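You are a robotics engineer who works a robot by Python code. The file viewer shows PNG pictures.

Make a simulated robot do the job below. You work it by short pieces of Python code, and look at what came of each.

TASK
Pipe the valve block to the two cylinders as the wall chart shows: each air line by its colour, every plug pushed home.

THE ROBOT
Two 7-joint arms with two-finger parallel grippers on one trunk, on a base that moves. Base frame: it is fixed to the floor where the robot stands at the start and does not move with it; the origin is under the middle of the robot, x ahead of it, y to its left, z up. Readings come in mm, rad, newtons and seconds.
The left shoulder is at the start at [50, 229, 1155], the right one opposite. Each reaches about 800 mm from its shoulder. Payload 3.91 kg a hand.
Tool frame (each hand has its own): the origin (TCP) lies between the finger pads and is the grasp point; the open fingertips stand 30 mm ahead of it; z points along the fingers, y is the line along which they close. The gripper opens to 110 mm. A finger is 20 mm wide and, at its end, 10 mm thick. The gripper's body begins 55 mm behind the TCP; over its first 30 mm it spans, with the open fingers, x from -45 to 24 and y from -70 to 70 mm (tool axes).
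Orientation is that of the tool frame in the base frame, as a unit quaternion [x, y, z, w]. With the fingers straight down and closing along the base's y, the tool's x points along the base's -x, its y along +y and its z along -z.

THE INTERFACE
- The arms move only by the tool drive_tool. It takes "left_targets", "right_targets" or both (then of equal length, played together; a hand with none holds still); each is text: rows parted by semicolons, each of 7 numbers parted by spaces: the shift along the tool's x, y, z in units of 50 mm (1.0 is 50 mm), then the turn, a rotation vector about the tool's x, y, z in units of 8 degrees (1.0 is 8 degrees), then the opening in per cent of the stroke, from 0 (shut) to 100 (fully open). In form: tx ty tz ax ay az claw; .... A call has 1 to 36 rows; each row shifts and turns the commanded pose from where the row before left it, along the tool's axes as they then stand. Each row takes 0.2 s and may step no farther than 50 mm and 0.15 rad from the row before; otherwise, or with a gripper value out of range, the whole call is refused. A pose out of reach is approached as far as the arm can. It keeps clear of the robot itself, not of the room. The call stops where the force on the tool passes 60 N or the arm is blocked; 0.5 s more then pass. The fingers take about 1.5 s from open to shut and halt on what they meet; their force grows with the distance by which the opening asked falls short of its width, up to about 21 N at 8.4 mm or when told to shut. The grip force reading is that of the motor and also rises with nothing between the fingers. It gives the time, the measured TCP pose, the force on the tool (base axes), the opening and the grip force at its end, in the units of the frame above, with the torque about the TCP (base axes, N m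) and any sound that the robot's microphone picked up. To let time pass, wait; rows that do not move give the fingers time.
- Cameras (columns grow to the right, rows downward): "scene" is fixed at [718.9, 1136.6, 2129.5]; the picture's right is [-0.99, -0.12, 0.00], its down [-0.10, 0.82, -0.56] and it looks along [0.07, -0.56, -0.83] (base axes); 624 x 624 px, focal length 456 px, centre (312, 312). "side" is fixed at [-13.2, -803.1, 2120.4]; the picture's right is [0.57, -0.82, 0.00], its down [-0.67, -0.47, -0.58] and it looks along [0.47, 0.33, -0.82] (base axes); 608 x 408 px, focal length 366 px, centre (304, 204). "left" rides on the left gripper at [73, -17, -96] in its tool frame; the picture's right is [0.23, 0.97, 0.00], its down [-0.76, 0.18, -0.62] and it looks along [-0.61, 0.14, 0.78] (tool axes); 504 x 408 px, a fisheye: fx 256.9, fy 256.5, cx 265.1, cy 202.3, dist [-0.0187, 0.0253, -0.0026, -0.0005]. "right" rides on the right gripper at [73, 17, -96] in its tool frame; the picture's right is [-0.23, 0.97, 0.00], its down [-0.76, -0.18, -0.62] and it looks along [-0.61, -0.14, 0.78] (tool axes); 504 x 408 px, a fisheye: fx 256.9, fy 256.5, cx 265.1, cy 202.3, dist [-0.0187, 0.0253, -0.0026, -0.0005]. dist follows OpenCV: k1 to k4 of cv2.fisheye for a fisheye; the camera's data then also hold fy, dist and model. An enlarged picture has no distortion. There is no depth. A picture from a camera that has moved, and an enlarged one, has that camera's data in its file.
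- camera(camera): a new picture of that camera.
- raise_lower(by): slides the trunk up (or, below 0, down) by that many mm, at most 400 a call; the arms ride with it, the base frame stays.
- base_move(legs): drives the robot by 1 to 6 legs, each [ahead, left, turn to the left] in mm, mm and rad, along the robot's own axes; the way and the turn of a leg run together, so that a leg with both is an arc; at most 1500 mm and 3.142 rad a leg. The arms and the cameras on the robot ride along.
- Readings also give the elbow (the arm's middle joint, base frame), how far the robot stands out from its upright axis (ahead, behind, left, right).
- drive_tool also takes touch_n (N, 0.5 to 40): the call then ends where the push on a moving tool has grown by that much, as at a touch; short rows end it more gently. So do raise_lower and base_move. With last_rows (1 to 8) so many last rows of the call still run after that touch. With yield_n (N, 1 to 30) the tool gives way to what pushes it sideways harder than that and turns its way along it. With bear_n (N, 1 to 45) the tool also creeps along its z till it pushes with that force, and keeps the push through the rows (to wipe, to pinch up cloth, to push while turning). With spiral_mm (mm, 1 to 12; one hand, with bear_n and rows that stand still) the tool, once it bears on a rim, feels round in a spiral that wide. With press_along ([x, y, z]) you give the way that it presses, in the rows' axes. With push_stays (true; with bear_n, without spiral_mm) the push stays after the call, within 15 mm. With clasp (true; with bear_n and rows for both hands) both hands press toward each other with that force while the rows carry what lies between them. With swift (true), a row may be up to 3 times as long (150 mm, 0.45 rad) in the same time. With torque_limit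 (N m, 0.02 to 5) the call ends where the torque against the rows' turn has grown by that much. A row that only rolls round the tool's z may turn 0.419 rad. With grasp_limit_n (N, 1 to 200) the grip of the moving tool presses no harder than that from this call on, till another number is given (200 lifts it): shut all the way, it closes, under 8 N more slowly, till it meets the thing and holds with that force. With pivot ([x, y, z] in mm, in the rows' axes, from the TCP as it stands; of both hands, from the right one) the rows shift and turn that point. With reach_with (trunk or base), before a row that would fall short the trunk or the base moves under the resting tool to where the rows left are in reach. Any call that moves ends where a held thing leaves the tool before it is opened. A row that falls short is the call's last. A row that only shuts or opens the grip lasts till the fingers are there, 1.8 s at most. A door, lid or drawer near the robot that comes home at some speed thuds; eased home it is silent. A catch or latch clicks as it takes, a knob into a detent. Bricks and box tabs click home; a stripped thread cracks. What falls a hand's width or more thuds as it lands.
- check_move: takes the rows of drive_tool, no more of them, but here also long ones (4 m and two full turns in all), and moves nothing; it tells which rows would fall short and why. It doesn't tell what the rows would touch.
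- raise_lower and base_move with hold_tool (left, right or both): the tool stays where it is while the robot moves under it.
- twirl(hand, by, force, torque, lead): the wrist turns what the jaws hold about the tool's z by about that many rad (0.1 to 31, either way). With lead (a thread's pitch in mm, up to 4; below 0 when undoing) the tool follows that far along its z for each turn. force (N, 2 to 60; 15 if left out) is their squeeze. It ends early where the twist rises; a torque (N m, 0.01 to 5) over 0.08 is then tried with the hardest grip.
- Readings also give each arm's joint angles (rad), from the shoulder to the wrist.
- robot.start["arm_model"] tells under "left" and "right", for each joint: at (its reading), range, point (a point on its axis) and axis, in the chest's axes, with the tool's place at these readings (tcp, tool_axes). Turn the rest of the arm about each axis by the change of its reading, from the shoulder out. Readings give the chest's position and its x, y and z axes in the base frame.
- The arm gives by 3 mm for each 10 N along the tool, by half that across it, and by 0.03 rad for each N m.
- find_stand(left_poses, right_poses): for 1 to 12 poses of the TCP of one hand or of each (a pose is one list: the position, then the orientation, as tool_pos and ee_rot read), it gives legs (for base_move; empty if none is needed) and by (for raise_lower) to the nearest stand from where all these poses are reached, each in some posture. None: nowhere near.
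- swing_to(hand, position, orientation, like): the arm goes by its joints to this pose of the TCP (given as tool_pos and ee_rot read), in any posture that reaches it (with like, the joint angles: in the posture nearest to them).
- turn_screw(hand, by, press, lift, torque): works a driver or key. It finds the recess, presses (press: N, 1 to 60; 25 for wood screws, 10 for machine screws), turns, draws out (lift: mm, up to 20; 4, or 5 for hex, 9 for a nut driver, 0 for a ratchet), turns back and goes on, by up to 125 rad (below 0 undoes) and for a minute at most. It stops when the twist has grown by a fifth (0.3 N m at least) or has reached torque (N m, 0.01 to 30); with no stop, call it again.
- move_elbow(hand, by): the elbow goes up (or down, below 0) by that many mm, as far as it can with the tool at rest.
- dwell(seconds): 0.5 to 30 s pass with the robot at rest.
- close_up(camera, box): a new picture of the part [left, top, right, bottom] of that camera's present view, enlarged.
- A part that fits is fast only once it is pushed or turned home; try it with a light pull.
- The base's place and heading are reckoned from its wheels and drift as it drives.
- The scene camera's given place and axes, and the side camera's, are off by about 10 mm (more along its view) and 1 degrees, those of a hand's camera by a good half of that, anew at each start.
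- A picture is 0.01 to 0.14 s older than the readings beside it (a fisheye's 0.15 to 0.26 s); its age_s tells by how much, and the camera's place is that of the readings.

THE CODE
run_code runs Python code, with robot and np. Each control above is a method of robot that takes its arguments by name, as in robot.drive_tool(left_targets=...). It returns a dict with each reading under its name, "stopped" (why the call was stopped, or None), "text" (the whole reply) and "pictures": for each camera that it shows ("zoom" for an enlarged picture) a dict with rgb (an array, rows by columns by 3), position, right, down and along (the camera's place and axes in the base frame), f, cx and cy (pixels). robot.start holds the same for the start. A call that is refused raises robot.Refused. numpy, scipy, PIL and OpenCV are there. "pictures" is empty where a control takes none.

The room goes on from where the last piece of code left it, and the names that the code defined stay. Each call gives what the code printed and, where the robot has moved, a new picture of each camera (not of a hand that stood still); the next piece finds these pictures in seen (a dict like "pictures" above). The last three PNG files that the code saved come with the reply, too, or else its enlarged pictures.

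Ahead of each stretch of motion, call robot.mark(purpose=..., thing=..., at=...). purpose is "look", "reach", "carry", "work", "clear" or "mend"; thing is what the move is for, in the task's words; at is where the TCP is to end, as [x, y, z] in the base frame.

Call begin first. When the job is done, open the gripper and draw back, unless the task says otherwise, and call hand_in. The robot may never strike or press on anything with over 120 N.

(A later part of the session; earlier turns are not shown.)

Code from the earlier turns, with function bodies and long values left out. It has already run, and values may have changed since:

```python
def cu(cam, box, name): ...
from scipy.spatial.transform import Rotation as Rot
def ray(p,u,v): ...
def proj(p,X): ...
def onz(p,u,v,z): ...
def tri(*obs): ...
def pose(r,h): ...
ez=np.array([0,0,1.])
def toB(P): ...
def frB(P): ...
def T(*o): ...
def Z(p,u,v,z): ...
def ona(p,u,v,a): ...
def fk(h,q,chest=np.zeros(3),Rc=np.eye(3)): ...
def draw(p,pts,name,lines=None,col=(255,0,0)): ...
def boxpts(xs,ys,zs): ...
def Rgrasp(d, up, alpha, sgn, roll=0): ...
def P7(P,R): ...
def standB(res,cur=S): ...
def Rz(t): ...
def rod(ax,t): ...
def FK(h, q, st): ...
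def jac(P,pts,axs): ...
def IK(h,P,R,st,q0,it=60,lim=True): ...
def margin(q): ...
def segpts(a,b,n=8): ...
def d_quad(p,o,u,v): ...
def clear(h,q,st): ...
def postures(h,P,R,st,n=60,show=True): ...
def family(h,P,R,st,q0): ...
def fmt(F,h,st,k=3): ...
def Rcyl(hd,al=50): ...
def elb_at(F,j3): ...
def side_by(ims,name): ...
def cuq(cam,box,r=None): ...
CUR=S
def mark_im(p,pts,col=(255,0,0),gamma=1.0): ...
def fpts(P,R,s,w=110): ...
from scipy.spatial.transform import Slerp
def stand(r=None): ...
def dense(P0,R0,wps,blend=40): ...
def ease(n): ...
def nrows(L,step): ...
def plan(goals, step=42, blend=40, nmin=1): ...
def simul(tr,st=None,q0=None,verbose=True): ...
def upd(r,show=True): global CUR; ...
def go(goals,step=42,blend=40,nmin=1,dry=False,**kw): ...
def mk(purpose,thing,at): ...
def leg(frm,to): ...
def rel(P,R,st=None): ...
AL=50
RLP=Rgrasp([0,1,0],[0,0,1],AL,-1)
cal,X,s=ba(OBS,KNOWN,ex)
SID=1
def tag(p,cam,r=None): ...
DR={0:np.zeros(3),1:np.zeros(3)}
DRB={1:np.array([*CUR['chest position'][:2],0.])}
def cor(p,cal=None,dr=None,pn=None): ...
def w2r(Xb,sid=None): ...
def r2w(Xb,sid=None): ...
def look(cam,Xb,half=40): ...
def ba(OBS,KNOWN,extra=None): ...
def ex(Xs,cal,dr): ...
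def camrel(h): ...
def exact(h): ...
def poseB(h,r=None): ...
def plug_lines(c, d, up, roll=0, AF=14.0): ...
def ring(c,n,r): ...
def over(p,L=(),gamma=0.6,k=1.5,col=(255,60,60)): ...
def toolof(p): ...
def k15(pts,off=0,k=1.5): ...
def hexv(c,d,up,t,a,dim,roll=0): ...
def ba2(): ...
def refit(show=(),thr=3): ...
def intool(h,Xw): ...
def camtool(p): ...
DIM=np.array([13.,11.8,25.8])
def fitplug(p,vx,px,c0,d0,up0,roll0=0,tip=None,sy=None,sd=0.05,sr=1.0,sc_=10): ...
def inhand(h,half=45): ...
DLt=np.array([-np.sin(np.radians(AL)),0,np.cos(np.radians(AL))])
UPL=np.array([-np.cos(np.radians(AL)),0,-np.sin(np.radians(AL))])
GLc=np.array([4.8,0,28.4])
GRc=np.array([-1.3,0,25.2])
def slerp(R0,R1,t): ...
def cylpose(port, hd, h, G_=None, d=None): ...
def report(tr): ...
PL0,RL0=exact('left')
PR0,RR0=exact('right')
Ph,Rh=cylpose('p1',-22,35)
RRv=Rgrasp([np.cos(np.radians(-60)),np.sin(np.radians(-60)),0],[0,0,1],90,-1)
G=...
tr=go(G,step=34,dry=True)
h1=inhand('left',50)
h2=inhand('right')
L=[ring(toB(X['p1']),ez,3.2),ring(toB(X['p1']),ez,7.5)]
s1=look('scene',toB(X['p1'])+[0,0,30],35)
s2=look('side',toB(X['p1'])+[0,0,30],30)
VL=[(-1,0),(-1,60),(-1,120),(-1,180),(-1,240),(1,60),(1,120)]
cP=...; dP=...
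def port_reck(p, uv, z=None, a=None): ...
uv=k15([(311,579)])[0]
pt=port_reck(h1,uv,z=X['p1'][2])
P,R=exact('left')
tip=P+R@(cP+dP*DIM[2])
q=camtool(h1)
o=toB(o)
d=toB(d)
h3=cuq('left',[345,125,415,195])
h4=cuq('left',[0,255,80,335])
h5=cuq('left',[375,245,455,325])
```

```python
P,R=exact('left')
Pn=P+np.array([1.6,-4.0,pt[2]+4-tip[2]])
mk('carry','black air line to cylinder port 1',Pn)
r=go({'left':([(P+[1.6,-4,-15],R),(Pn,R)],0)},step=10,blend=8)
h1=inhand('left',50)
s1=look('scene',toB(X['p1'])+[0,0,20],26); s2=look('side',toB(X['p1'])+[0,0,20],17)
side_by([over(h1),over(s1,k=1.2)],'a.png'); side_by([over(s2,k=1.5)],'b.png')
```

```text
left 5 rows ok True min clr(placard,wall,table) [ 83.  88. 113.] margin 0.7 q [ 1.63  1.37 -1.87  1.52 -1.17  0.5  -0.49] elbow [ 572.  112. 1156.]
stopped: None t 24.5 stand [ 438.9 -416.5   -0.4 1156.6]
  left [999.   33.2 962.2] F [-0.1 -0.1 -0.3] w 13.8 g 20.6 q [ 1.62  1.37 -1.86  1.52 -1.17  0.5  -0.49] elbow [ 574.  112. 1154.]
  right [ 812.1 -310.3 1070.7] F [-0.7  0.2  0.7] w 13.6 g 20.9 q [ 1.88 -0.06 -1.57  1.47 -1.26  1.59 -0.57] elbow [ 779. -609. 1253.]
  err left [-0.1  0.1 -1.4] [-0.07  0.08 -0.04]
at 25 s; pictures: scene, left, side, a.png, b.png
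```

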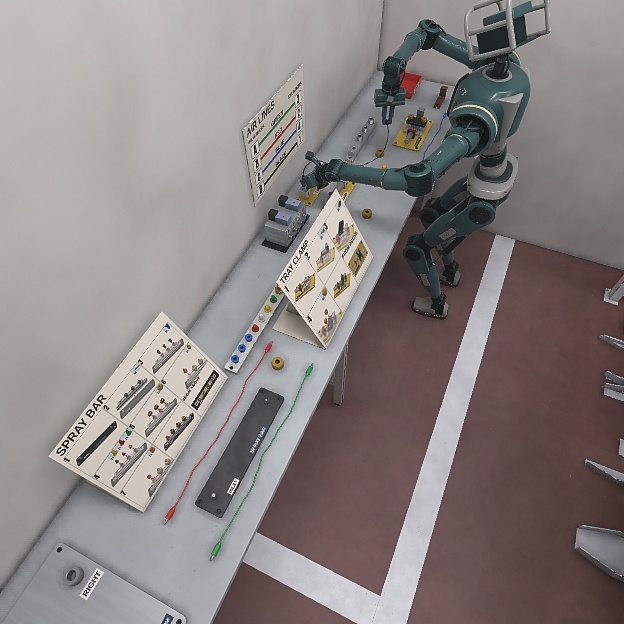

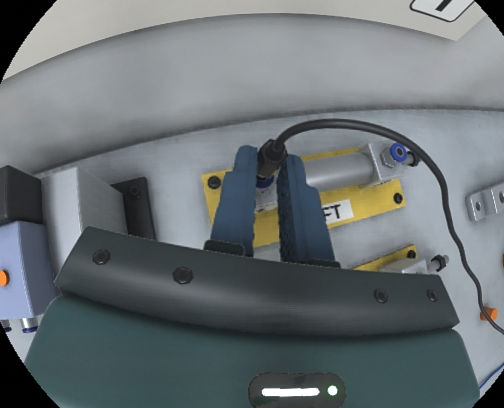

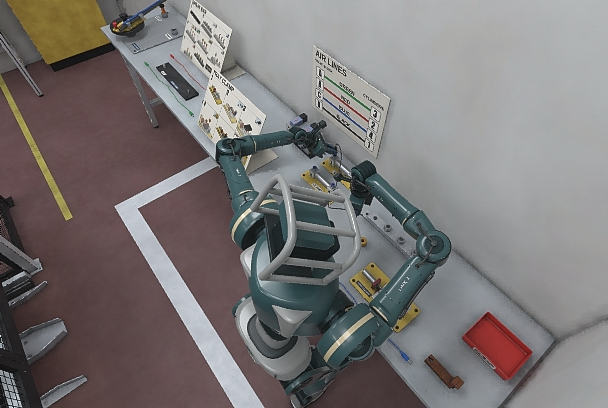

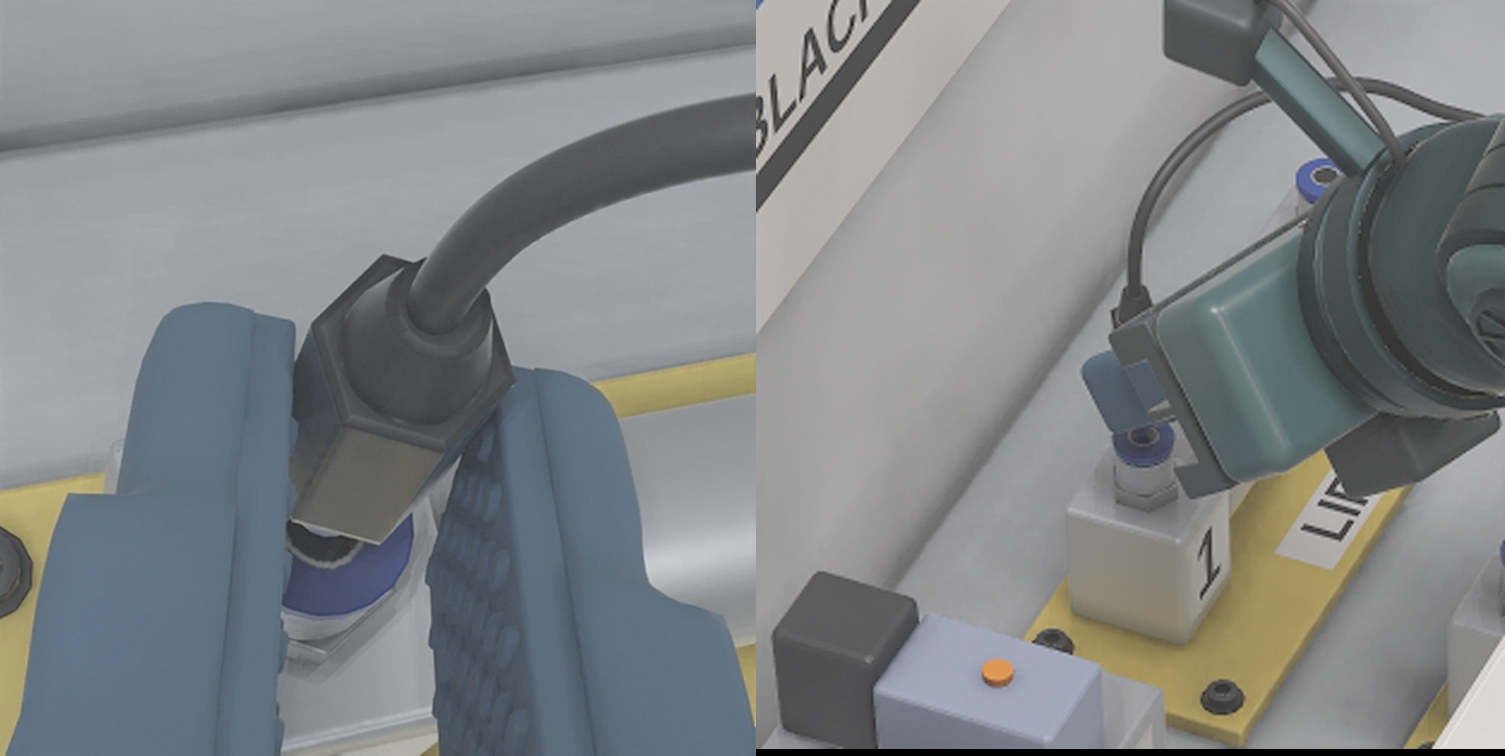

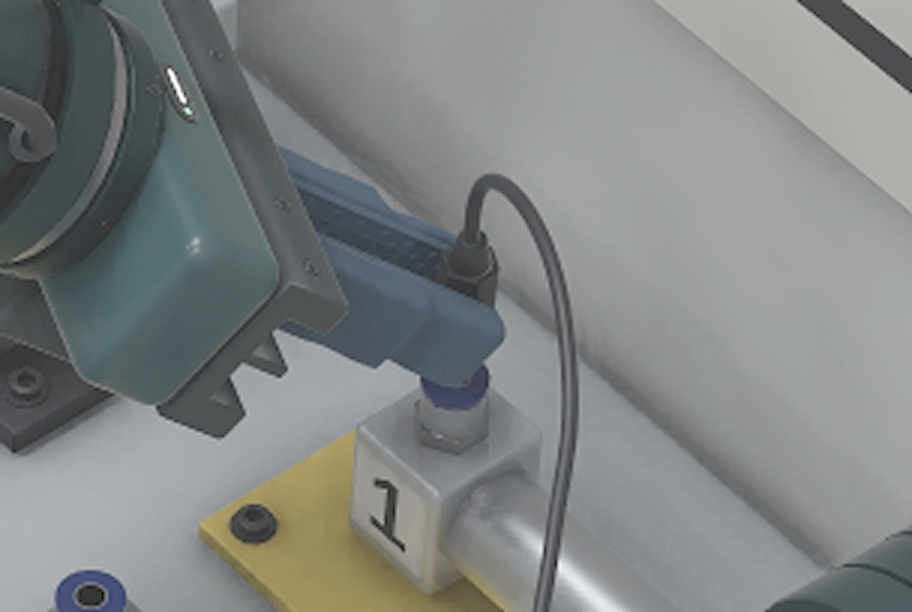

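```python
def push(h,dirB,dist,n=None,w=0,**kw):
    P,R=exact(h); d=R.T@np.array(dirB,float); n=n or max(1,int(np.ceil(abs(dist)/2.5)))
    row=' '.join('%.5f'%v for v in d*dist/n/50)+' 0 0 0 %.1f'%w
    r=robot.drive_tool(**{h+'_targets':'; '.join([row]*n)},**kw); upd(r,False); P2,R2=exact(h)
    print('stopped:',r['stopped'],'| moved',(P2-P).round(1),'F',toB(r[h+'_contact_force']).round(1),'w',r[h+'_width'])
    extra(r); return r
STD=('clock','left_','right_','left joints','right joints','trunk travel','robot x','stands out','chest')
def extra(r):
    for l in r['text'].split('\n'):
        if not l.startswith(STD): print('  >>',l)
def tipnow(h):
    P,R=exact(h); c,d=PLUG[h]; return P+R@(c+d*DIM[2])
PLUG={'left':(cP,dP)}
mk('work','black plug into cylinder port 1',exact('left')[0]+[0,0,-17])
r=push('left',[0,0,-1],18,touch_n=6)
print('tip depth',pt[2]-tipnow('left')[2])
h1=inhand('left',50); s1=look('scene',toB(X['p1'])+[0,0,20],26)
side_by([over(h1),over(s1,k=1.2)],'a.png')
```

```text
stopped: stopped in row 8 (left hand): the force on the tool changed by as much as was asked; the commanded pose now lies on the row's line, as far along as the tool got | moved [ 0.4  1.  -9.2] F [-3.  -0.4  0.7] w 13.8
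  >> stopped in row 8 (left hand): the force on the tool changed by as much as was asked; the commanded pose now lies on the row's line, as far along as the tool got
tip depth 6.4167275594599005
at 27 s; pictures: scene, left, side, a.png
```

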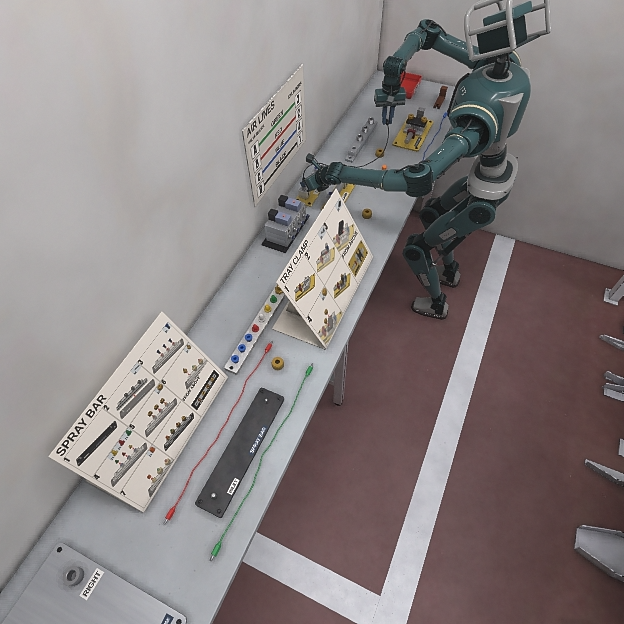

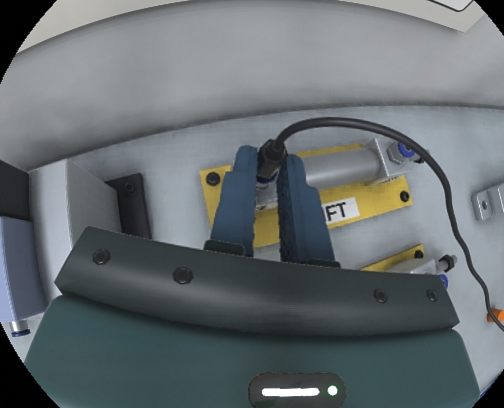

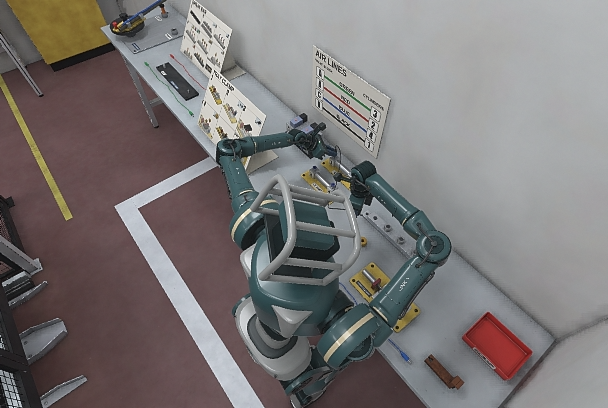

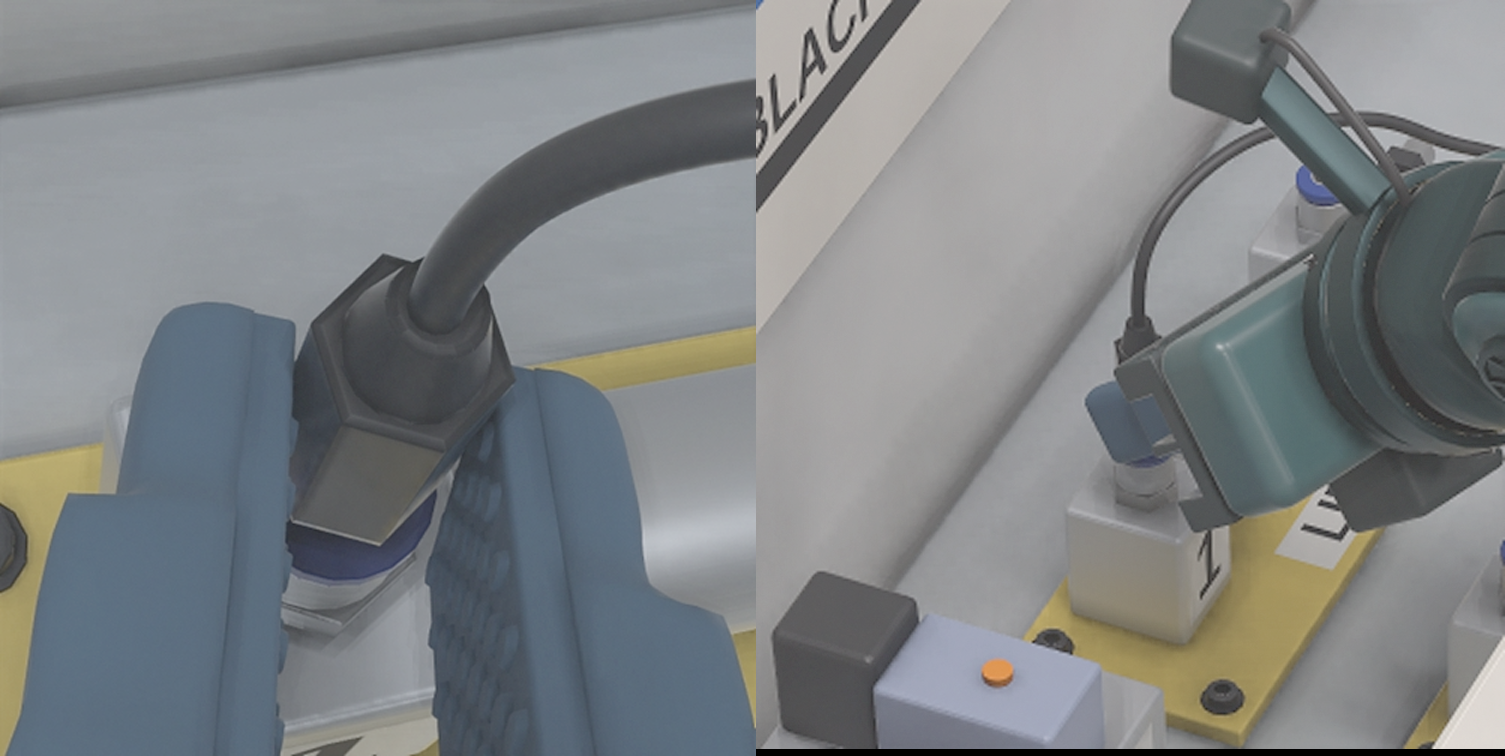

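```python
def bear(h,dirB,F,n=8,**kw):
    P,R=exact(h); d=R.T@np.array(dirB,float)
    r=robot.drive_tool(**{h+'_targets':'; '.join(['0 0 0 0 0 0 0']*n)},bear_n=F,press_along=[float(v) for v in d],**kw); upd(r,False); P2,R2=exact(h)
    print('stopped:',r['stopped'],'| moved',(P2-P).round(1),'turn',np.degrees(Rot.from_matrix(R2@R.T).as_rotvec()).round(1),'F',toB(r[h+'_contact_force']).round(1),'w',r[h+'_width'])
    extra(r); return r
r=bear('left',[0,0,-1],18)
print('tip depth',pt[2]-tipnow('left')[2]); print(r['text'])
h1=inhand('left',50); s1=look('scene',toB(X['p1'])+[0,0,20],26)
side_by([over(h1),over(s1,k=1.2)],'a.png')
```

```text
stopped: None | moved [-0.8 -0.3 -7. ] turn [-0.3 -0.9  0.2] F [-4.1  0.  17. ] w 13.8
  >> heard: snap
tip depth 13.002009224444919
clock: 28.4
left_tool_pos: [964.0, -262.6, 946.1]
left_ee_rot: [0.849, -0.302, 0.41, 0.144]
left_contact_force: [-3.9, 1.2, 17.0]
left_mean force: [-2.32, 1.06, 11.67]
left_ft_torque: [-0.2, -0.13, -0.02]
left_width: 13.8
left_grasp_force: 21.6
left_joint angles: [1.548, 1.361, -1.841, 1.499, -1.101, 0.435, -0.567]
left_elbow: [580.7, -62.5, 1147.9]
right_tool_pos: [682.3, -535.9, 1073.0]
right_ee_rot: [0.623, 0.782, 0.0, -0.001]
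right_contact_force: [-0.1, 0.9, -0.9]
right_mean force: [-0.02, 0.09, -0.07]
right_ft_torque: [0.04, 0.01, -0.01]
right_width: 13.6
right_grasp_force: 20.8
right_joint angles: [1.881, -0.058, -1.569, 1.473, -1.258, 1.585, -0.567]
right_elbow: [565.1, -811.2, 1252.7]
left joints allow a turn about the tool's z of: [2.443, -3.84]
trunk travel left (down, up): [-377.0, 126.0]
robot x, y, heading: [297.6, -525.5, -0.304]
stands out: [591.0, 295.0, 582.0, 295.0]
chest position: [294.6, -526.6, 1157.4]
chest axes: [[0.9536, -0.301, 0.0021], [0.301, 0.9536, 0.0012], [-0.0024, -0.0005, 1.0]]
heard: snap
at 28 s; pictures: scene, left, side, a.png
```

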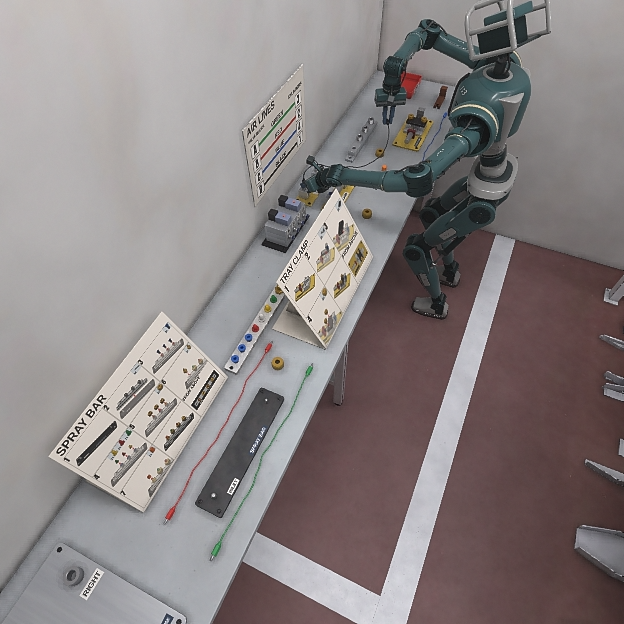

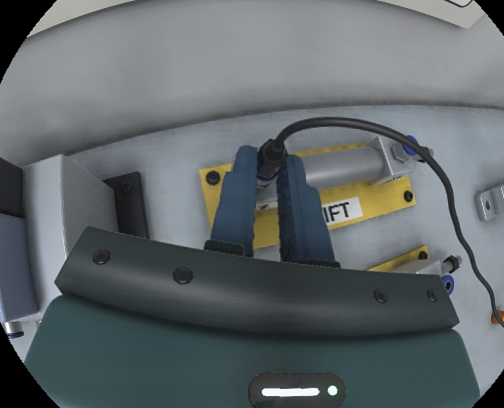

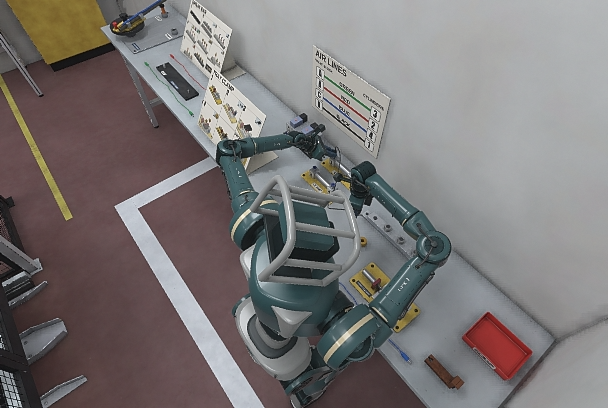

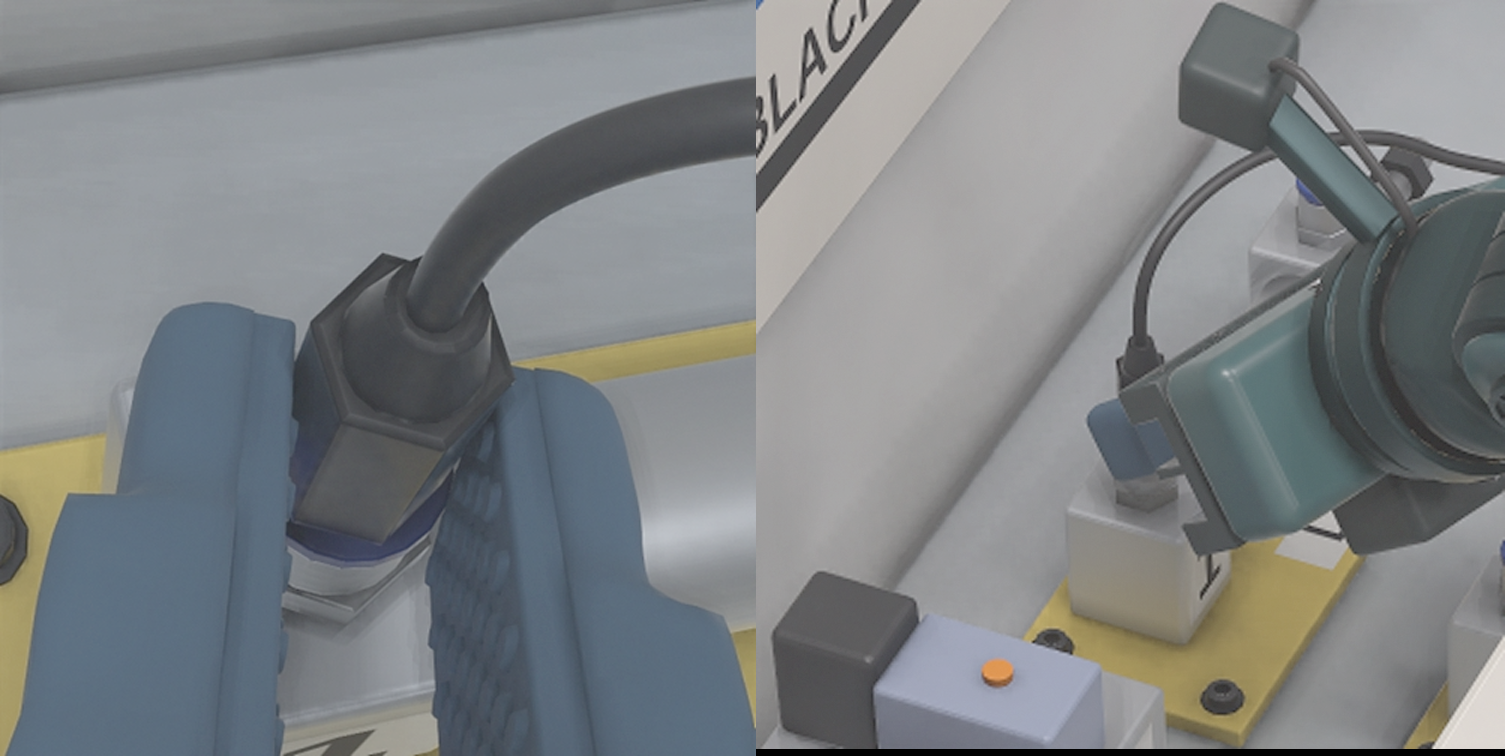

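```python
mk('work','light pull on black plug in port 1',exact('left')[0]+[0,0,1])
r=push('left',[0,0,1],2.0,n=4,touch_n=8)
print('tip depth',pt[2]-tipnow('left')[2])
```

```text
stopped: stopped in row 3 (left hand): the force on the tool changed by as much as was asked; the commanded pose now lies on the row's line, as far along as the tool got | moved [-0. -0.  1.] F [-1.8 -0.9  3.7] w 13.8
  >> stopped in row 3 (left hand): the force on the tool changed by as much as was asked; the commanded pose now lies on the row's line, as far along as the tool got
tip depth 12.278543336967346
at 30 s; pictures: scene, side
```

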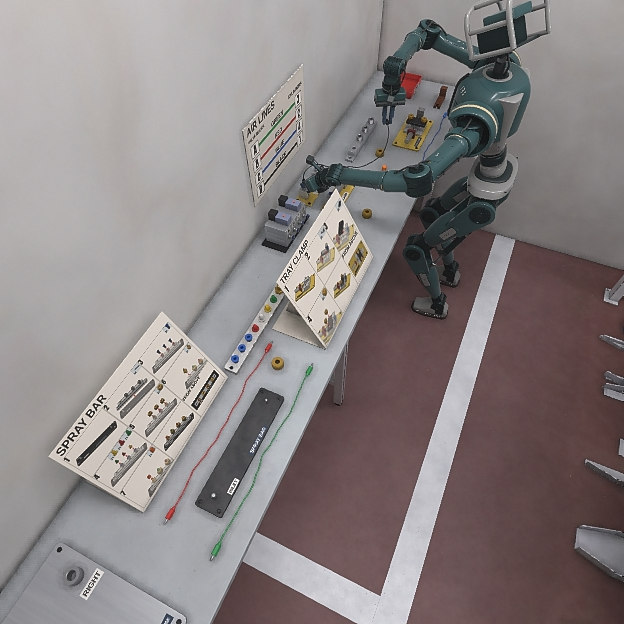

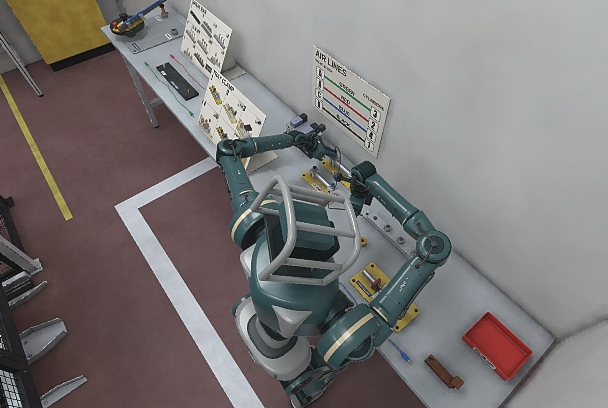

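```python
r=push('left',[0,0,1],2.0,n=2)
print('tip depth',pt[2]-tipnow('left')[2])
h1=inhand('left',50)
side_by([over(h1)],'a.png')
```

```text
stopped: None | moved [-0.4  0.9  0.2] F [-2.4 -2.2  1.1] w 13.8
tip depth 12.325404228480465
at 30 s; pictures: scene, side, a.png
```

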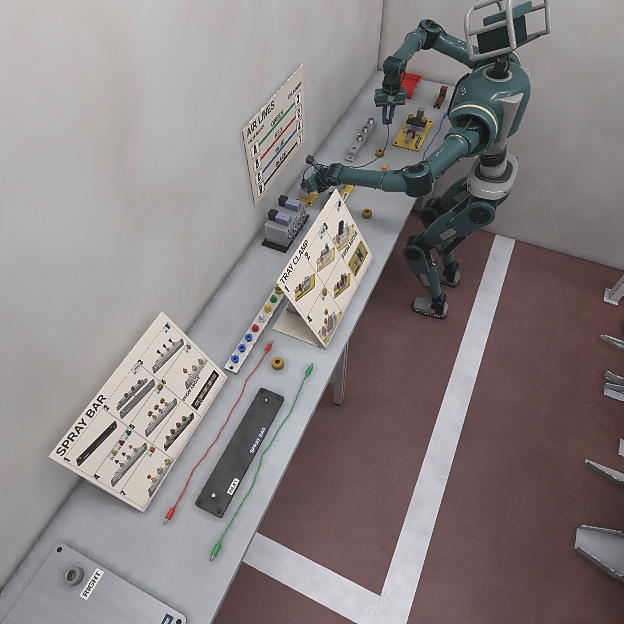

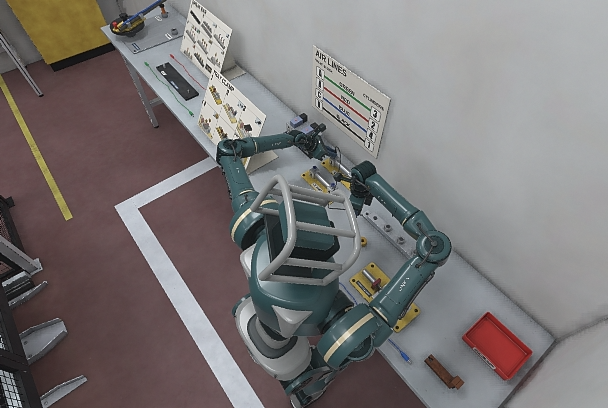

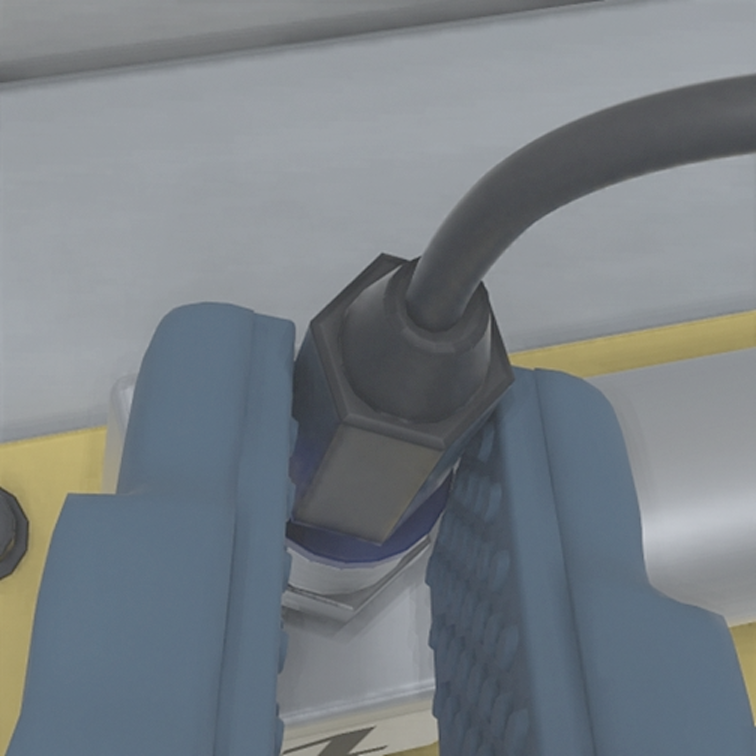

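```python
r=push('left',[0,0,1],5.0,n=5,touch_n=6)
print('tip depth',pt[2]-tipnow('left')[2])
h1=inhand('left',50)
side_by([over(h1)],'a.png')
```

```text
stopped: stopped in row 5 (left hand): the force on the tool changed by as much as was asked; the commanded pose now lies on the row's line, as far along as the tool got | moved [ 1.2 -1.4 -0.2] F [-1.6  0.9 -3.4] w 13.8
  >> stopped in row 5 (left hand): the force on the tool changed by as much as was asked; the commanded pose now lies on the row's line, as far along as the tool got
tip depth 12.903854234292908
at 32 s; pictures: scene, side, a.png
```

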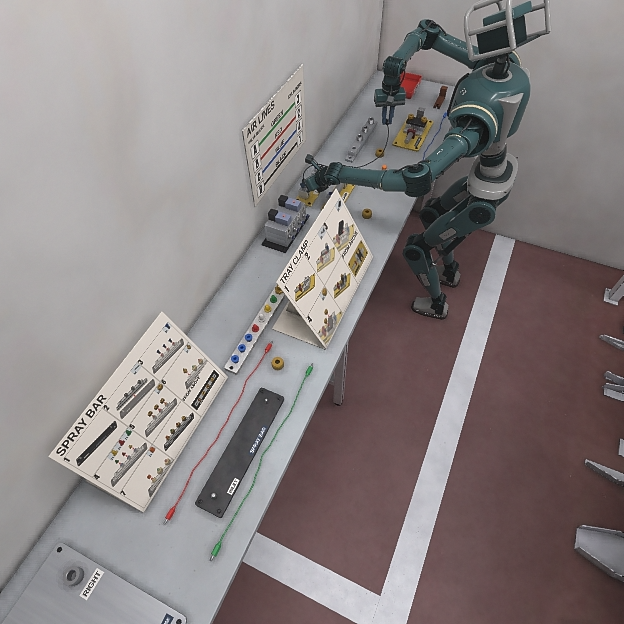

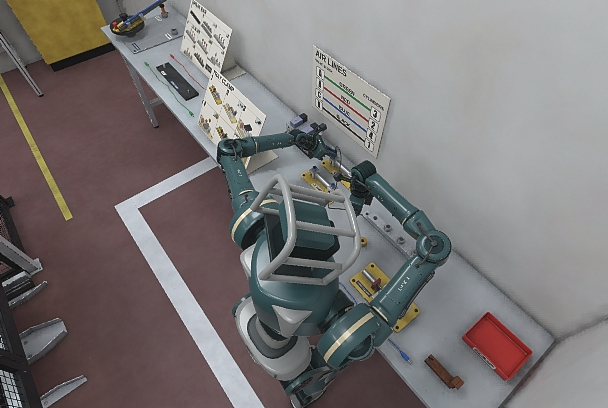

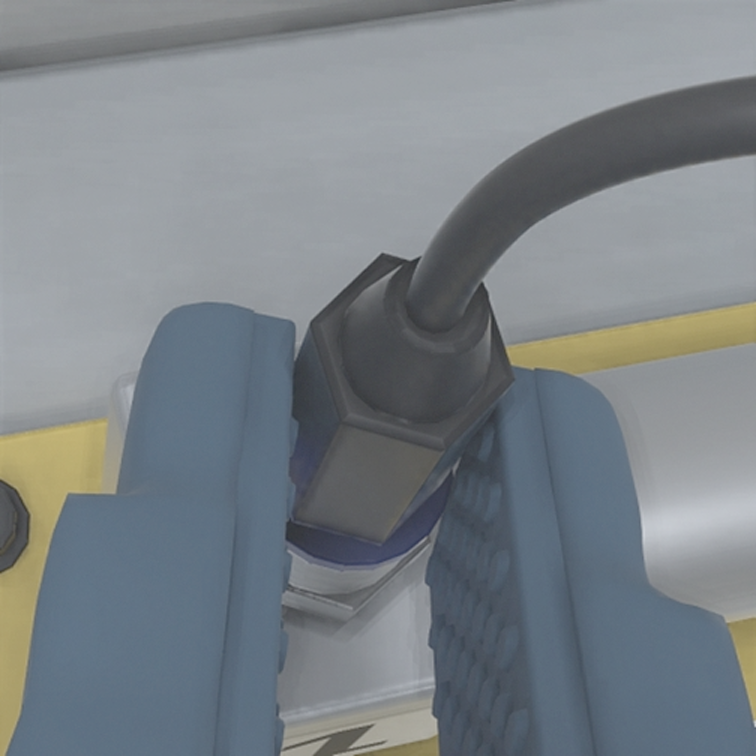

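```python
P,R=exact('left')
for pk,t in(([380,380,1215],0.5),([420,400,1215],0.8),([450,420,1215],1.0)):
    Pk,Rk=rel(pk,slerp(Rcyl(-22),RLP,t))
    G={'left':([(P-R[:,2]*50+[0,0,8],R),(P-R[:,2]*130+[0,-30,60],slerp(R,Rk,0.15)),(Pk,Rk)],30)}
    rows,tr=plan(G); q=simul(tr)['left']
    print([clear('left',q,(440,b,0,1156)) for b in(-200,-100,13,150)])
```

```text
left 12 rows ok False min clr(placard,wall,table) [ 69.  97. 110.] margin 0.0 q [ 2.18  1.27 -1.45  1.87 -1.38  2.01 -0.37] elbow [ 583.  102. 1223.]
[array([144., 216., 243.]), array([132., 216., 243.]), array([132., 216., 243.]), array([132., 216., 243.])]
left 16 rows ok False min clr(placard,wall,table) [ 70.  97. 110.] margin 0.0 q [ 2.51  0.99 -2.08  1.68 -1.47  2.01 -0.84] elbow [ 609.   61. 1302.]
[array([140., 176., 243.]), array([123., 176., 243.]), array([123., 176., 243.]), array([123., 176., 243.])]
left 18 rows ok False min clr(placard,wall,table) [ 72.  97. 110.] margin 0.0 q [ 2.49  0.84 -2.22  1.6  -1.64  2.01 -1.15] elbow [ 635.   32. 1324.]
[array([133., 149., 243.]), array([122., 149., 243.]), array([122., 149., 243.]), array([122., 149., 243.])]
at 32 s; pictures: none, as the robot has not moved
```

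```python
for pk,t in(([220,500,1060],0.6),([220,520,1040],1.0),([250,480,1100],0.4),([330,400,1200],0.15),([200,560,1040],1.0)):
    Pk,Rk=rel(pk,slerp(Rcyl(-22),RLP,t))
    G={'left':([(P-R[:,2]*50+[0,0,8],R),(P-R[:,2]*130+[0,-20,20],slerp(R,Rk,0.1)),(Pk,Rk)],30)}
    rows,tr=plan(G); q=simul(tr)['left']
    print([clear('left',q,(440,b,0,1156))[0] for b in(-200,-100,13,150)],robot.check_move(**rows)['text'])
```

```text
left 13 rows ok True min clr(placard,wall,table) [ 65.  97. 110.] margin 0.19 q [ 1.81  2.11 -1.37  2.3  -1.61  1.81 -0.96] elbow [ 354.   90. 1128.]
[np.float64(89.0), np.float64(89.0), np.float64(89.0), np.float64(89.0)] every row is in reach
left 18 rows ok True min clr(placard,wall,table) [ 66.  97. 110.] margin 0.02 q [ 1.69  1.97 -1.54  2.46 -2.15  1.98 -1.26] elbow [ 392.  107. 1146.]
[np.float64(56.0), np.float64(56.0), np.float64(56.0), np.float64(56.0)] every row is in reach
left 11 rows ok True min clr(placard,wall,table) [ 64.  96. 109.] margin 0.26 q [ 1.89  2.05 -1.31  2.19 -1.38  1.75 -0.71] elbow [ 371.   98. 1123.]
[np.float64(97.0), np.float64(97.0), np.float64(97.0), np.float64(98.0)] every row is in reach
left 11 rows ok True min clr(placard,wall,table) [ 64.  96. 109.] margin 0.39 q [ 2.04  1.74 -1.24  2.12 -1.24  1.61 -0.09] elbow [ 460.  122. 1149.]
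[np.float64(123.0), np.float64(123.0), np.float64(123.0), np.float64(123.0)] every row is in reach
left 18 rows ok True min clr(placard,wall,table) [ 66.  97. 110.] margin 0.13 q [ 1.67  2.1  -1.51  2.4  -2.2   1.86 -1.42] elbow [ 352.   91. 1145.]
[np.float64(73.0), np.float64(73.0), np.float64(73.0), np.float64(75.0)] every row is in reach
at 32 s; pictures: scene, side
```

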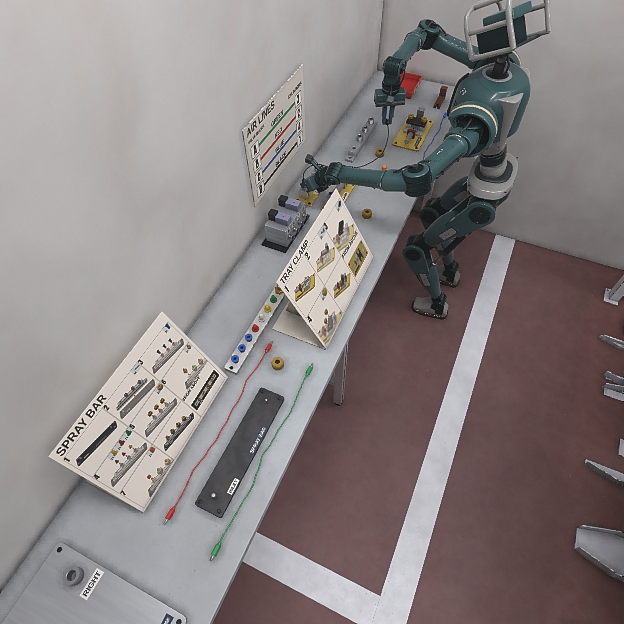

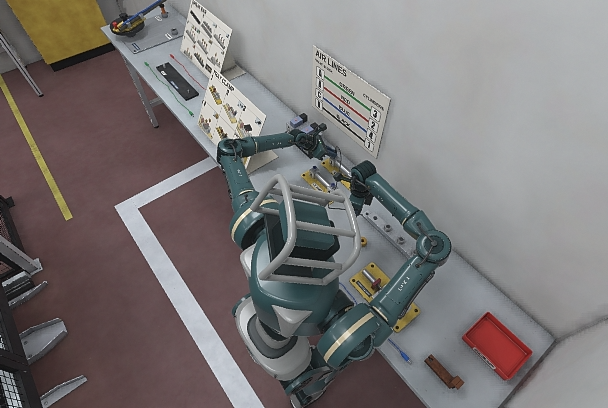

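```python
def release(h,w,goals,step=42,blend=40):
    rows,tr=plan(goals,step,blend); simul(tr)
    for k in rows:
        if k.startswith(h): rows[k]='0 0 0 0 0 0 %.1f; '%w+rows[k]
        else: rows[k]='0 0 0 0 0 0 %.1f; '%goals[k[:-8]][1]+rows[k]
    r=upd(robot.drive_tool(**rows)); extra(r); return r
PARK=([330,400,1200],slerp(Rcyl(-22),RLP,0.15))
Pk,Rk=rel(*PARK)
mk('clear','black plug in cylinder port 1',Pk)
G={'left':([(P-R[:,2]*50+[0,0,8],R),(P-R[:,2]*130+[0,-20,20],slerp(R,Rk,0.1)),(Pk,Rk)],27)}
r=release('left',27,G,step=36)
s1=look('scene',toB(X['p1'])+[0,0,20],26); s2=look('side',toB(X['p1'])+[0,0,20],17)
side_by([over(s1,k=1.2),over(s2,k=1.5)],'a.png')
```

```text
left 12 rows ok True min clr(placard,wall,table) [ 65.  95. 108.] margin 0.39 q [ 2.04  1.74 -1.24  2.12 -1.24  1.61 -0.09] elbow [ 460.  122. 1149.]
stopped: None t 34.9 stand [ 437.7 -417.2   -0.4 1156.2]
  left [ 768.9  -16.5 1198.2] F [0.8 0.4 0.2] w 29.4 g 0.0 q [ 1.94  1.75 -1.15  2.12 -1.23  1.59 -0.1 ] elbow [ 453.  118. 1148.]
  right [ 810.9 -310.3 1070.3] F [-0.5  0.  -0.7] w 13.6 g 20.6 q [ 1.88 -0.06 -1.57  1.47 -1.26  1.59 -0.57] elbow [ 779. -609. 1253.]
at 35 s; pictures: scene, left, side, a.png
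```

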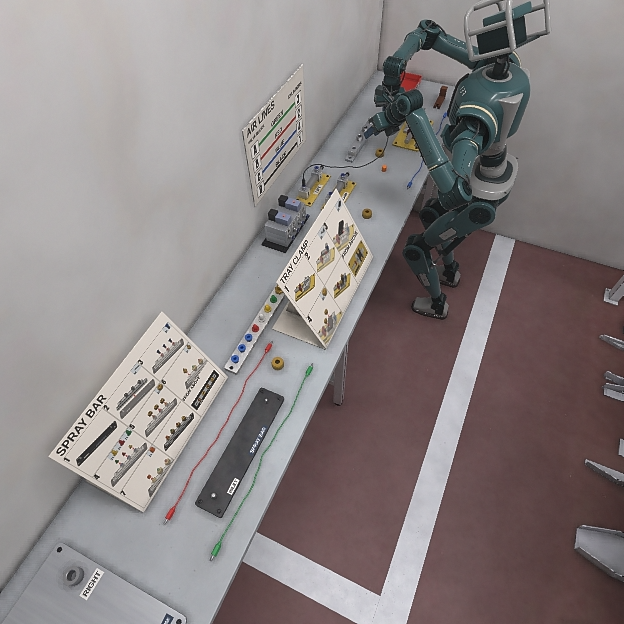

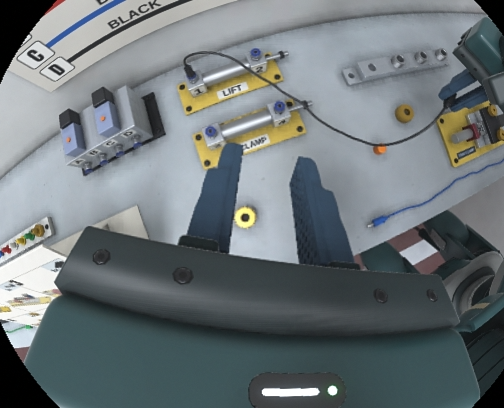

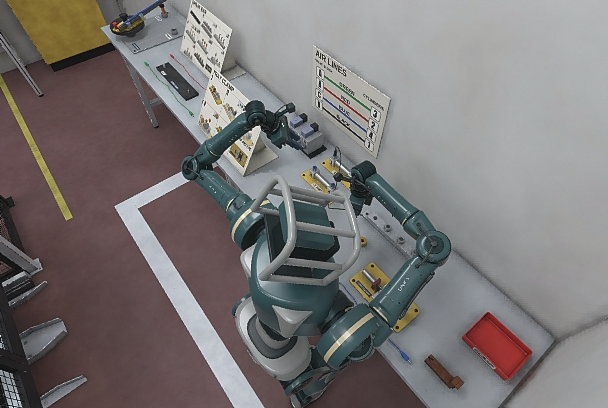

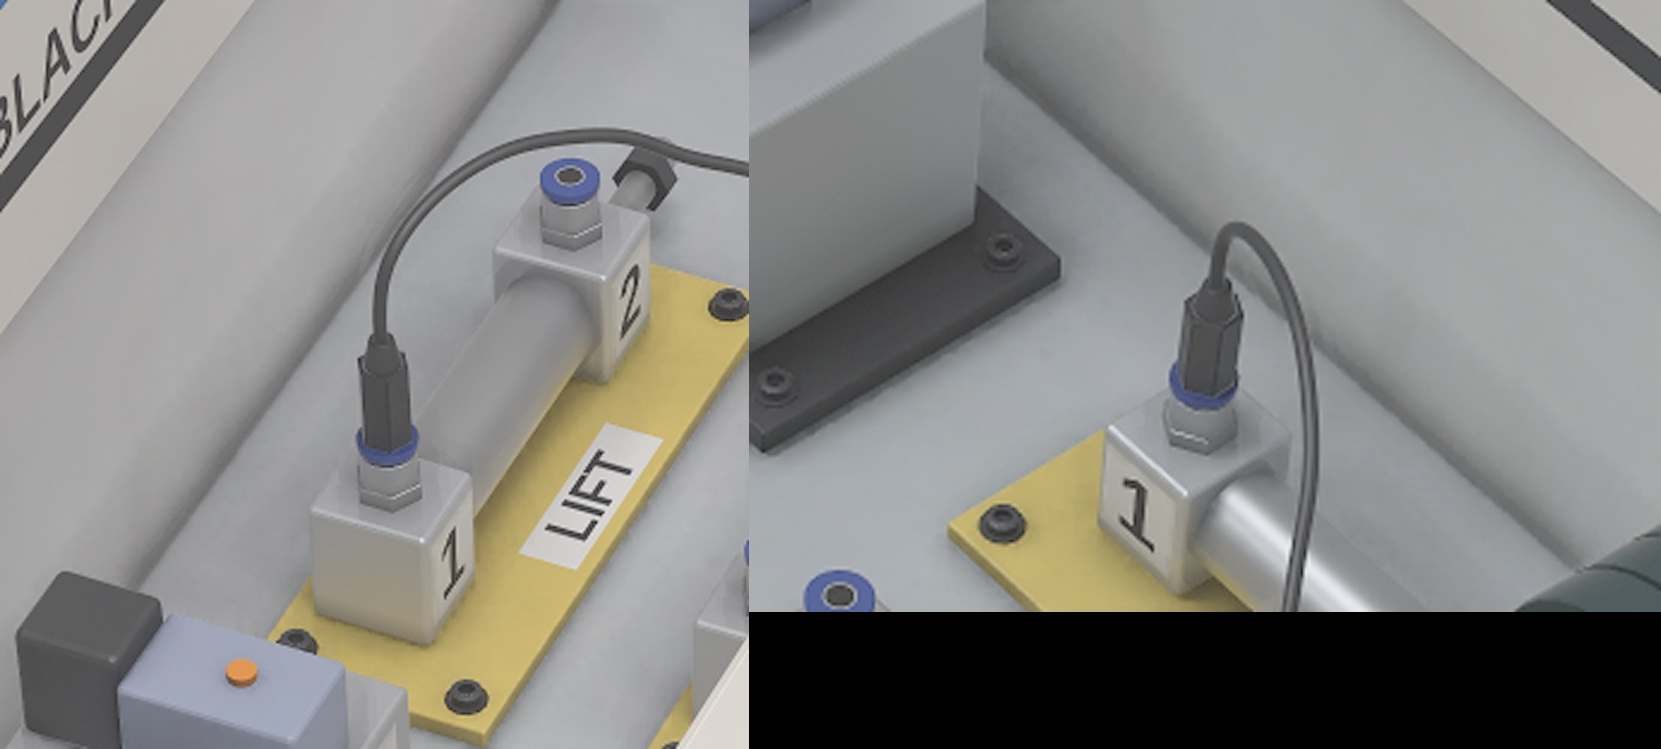

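```python
def walk(to,hold=None,legs=None):
    global SID
    legs=legs or [leg(stand(),to)]
    kw={'hold_tool':hold} if hold else {}
    r=robot.base_move(legs=legs,**kw)
    newb=np.array([*r['chest position'][:2],0.]); d=DR[SID]
    w=DRB[SID]+Rz(d[2])@(newb-DRB[SID])+[d[0],d[1],0]
    SID+=1; DRB[SID]=newb; DR[SID]=np.r_[(w-newb)[:2],d[2]]
    upd(r); extra(r); print(r['stands out']); return r
def Rval(roll=15,yaw=0): return Rgrasp([np.cos(np.radians(yaw)),np.sin(np.radians(yaw)),0],[0,0,1],90,-1,roll)
def valpose(port,gap,roll=15,c=None,d=None):
    R=Rval(roll)
    if d is not None: R=Rot.from_rotvec(np.cross(R@d,[1,0,0])).as_matrix()@R
    cc=w2r(toB(X[port]))-[gap+DIM[2],0,0]
    return cc-R@(GRc if c is None else c),R
st=(440,20,0,1156)
PR0,RR0=exact('right'); q=np.array(CUR['right_joint angles'])
for b in np.linspace(-417,20,8):
    q,ok=IK('right',PR0,RR0,(440,b,0,1156),q); print(ok,q.round(2))
Pv,Rv=valpose('D',25)
G={'right':([([735,-140,1110],Rval(0,-10)),([725,20,1100],Rval(5,10)),([810,125,1000],Rval(12,8)),(Pv-[25,0,-10],Rv),(Pv,Rv)],0)}
rows,tr=plan(G); q2=q.copy()
for p,r_ in tr['right']:
    q2,ok=IK('right',p,r_,st,q2); print(ok,p.round(),q2.round(2),clear('right',q2,st),int(np.linalg.norm(p+r_@[20,0,25]-[1020,26,955])))
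```

```text
True [ 1.88 -0.05 -1.57  1.48 -1.26  1.59 -0.55]
True [ 1.88  0.15 -1.57  1.69 -1.26  1.58 -0.55]
True [ 1.88  0.35 -1.57  1.85 -1.26  1.6  -0.59]
True [ 1.88  0.55 -1.57  1.97 -1.26  1.62 -0.66]
True [ 1.88  0.75 -1.57  2.06 -1.26  1.66 -0.78]
True [ 1.88  0.95 -1.57  2.1  -1.28  1.7  -0.93]
True [ 1.89  1.13 -1.57  2.09 -1.31  1.75 -1.11]
True [ 1.89  1.29 -1.58  2.04 -1.35  1.8  -1.31]
True [ 806. -300. 1073.] [ 1.89  1.27 -1.57  2.07 -1.33  1.8  -1.33] [424. 230. 243.] 393
True [ 797. -280. 1077.] [ 1.9   1.24 -1.55  2.11 -1.3   1.8  -1.35] [409. 240. 243.] 386
True [ 786. -254. 1083.] [ 1.92  1.19 -1.53  2.16 -1.26  1.8  -1.37] [393. 251. 243.] 378
True [ 775. -229. 1089.] [ 1.93  1.14 -1.51  2.2  -1.22  1.79 -1.4 ] [379. 261. 243.] 373
True [ 763. -204. 1095.] [ 1.94  1.07 -1.49  2.24 -1.17  1.77 -1.42] [368. 272. 243.] 370
True [ 752. -178. 1101.] [ 1.95  0.99 -1.46  2.26 -1.13  1.76 -1.45] [350. 283. 243.] 368
True [ 741. -152. 1106.] [ 1.96  0.9  -1.44  2.27 -1.1   1.74 -1.47] [328. 294. 243.] 366
True [ 734. -118. 1108.] [ 1.96  0.79 -1.42  2.26 -1.08  1.7  -1.48] [298. 301. 243.] 360
True [ 731.  -78. 1106.] [ 1.95  0.66 -1.42  2.23 -1.1   1.65 -1.48] [260. 303. 243.] 349
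True [ 729.  -37. 1104.] [ 1.94  0.52 -1.42  2.17 -1.12  1.6  -1.5 ] [221. 286. 243.] 340
True [ 729.    3. 1098.] [ 1.92  0.39 -1.43  2.1  -1.15  1.56 -1.52] [185. 270. 243.] 334
True [ 739.   36. 1083.] [ 1.88  0.3  -1.46  2.02 -1.22  1.52 -1.56] [150. 258. 243.] 318
True [ 759.   62. 1060.] [ 1.83  0.24 -1.51  1.94 -1.29  1.46 -1.59] [117. 249. 243.] 294
True [ 780.   88. 1035.] [ 1.77  0.18 -1.55  1.83 -1.36  1.41 -1.63] [ 89. 242. 223.] 273
True [ 802.  113. 1010.] [ 1.71  0.11 -1.59  1.72 -1.41  1.35 -1.68] [ 71. 228. 196.] 256
True [825. 133. 982.] [ 1.66  0.06 -1.62  1.6  -1.46  1.3  -1.71] [ 63. 206. 167.] 241
True [852. 147. 954.] [ 1.6   0.02 -1.66  1.48 -1.5   1.24 -1.73] [ 61. 182. 138.] 228
True [875. 156. 934.] [ 1.55 -0.02 -1.68  1.36 -1.51  1.21 -1.77] [ 58. 161. 116.] 219
True [890. 156. 927.] [ 1.54 -0.04 -1.68  1.29 -1.51  1.21 -1.83] [ 66. 146. 110.] 209
at 35 s; pictures: none, as the robot has not moved
```

```python
mk('carry','black air line to valve port D',exact('right')[0])
r=walk(st,hold='right')
k1=look('left',toB(X['p1'])+[0,0,15],45)
full=tag(robot.camera(camera='left')['pictures']['left'],'left',CUR)
side_by([mark_im(full,list(X.values()))],'a.png')
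```

```text
stopped: None t 44.3 stand [ 441.3   27.5    0.1 1157. ]
  left [ 767.8  430.8 1197.6] F [ 0.3 -0.  -0.2] w 29.4 g 0.1 q [ 1.94  1.76 -1.15  2.12 -1.23  1.59 -0.1 ] elbow [ 451.  564. 1149.]
  right [ 812.7 -304.8 1071. ] F [0.1 0.2 0.4] w 13.6 g 20.5 q [ 1.85  1.29 -1.53  2.04 -1.36  1.81 -1.32] elbow [ 593. -496. 1183.]
[433.0, 295.0, 598.0, 583.0]
at 44 s; pictures: scene, right, left, side, a.png
```

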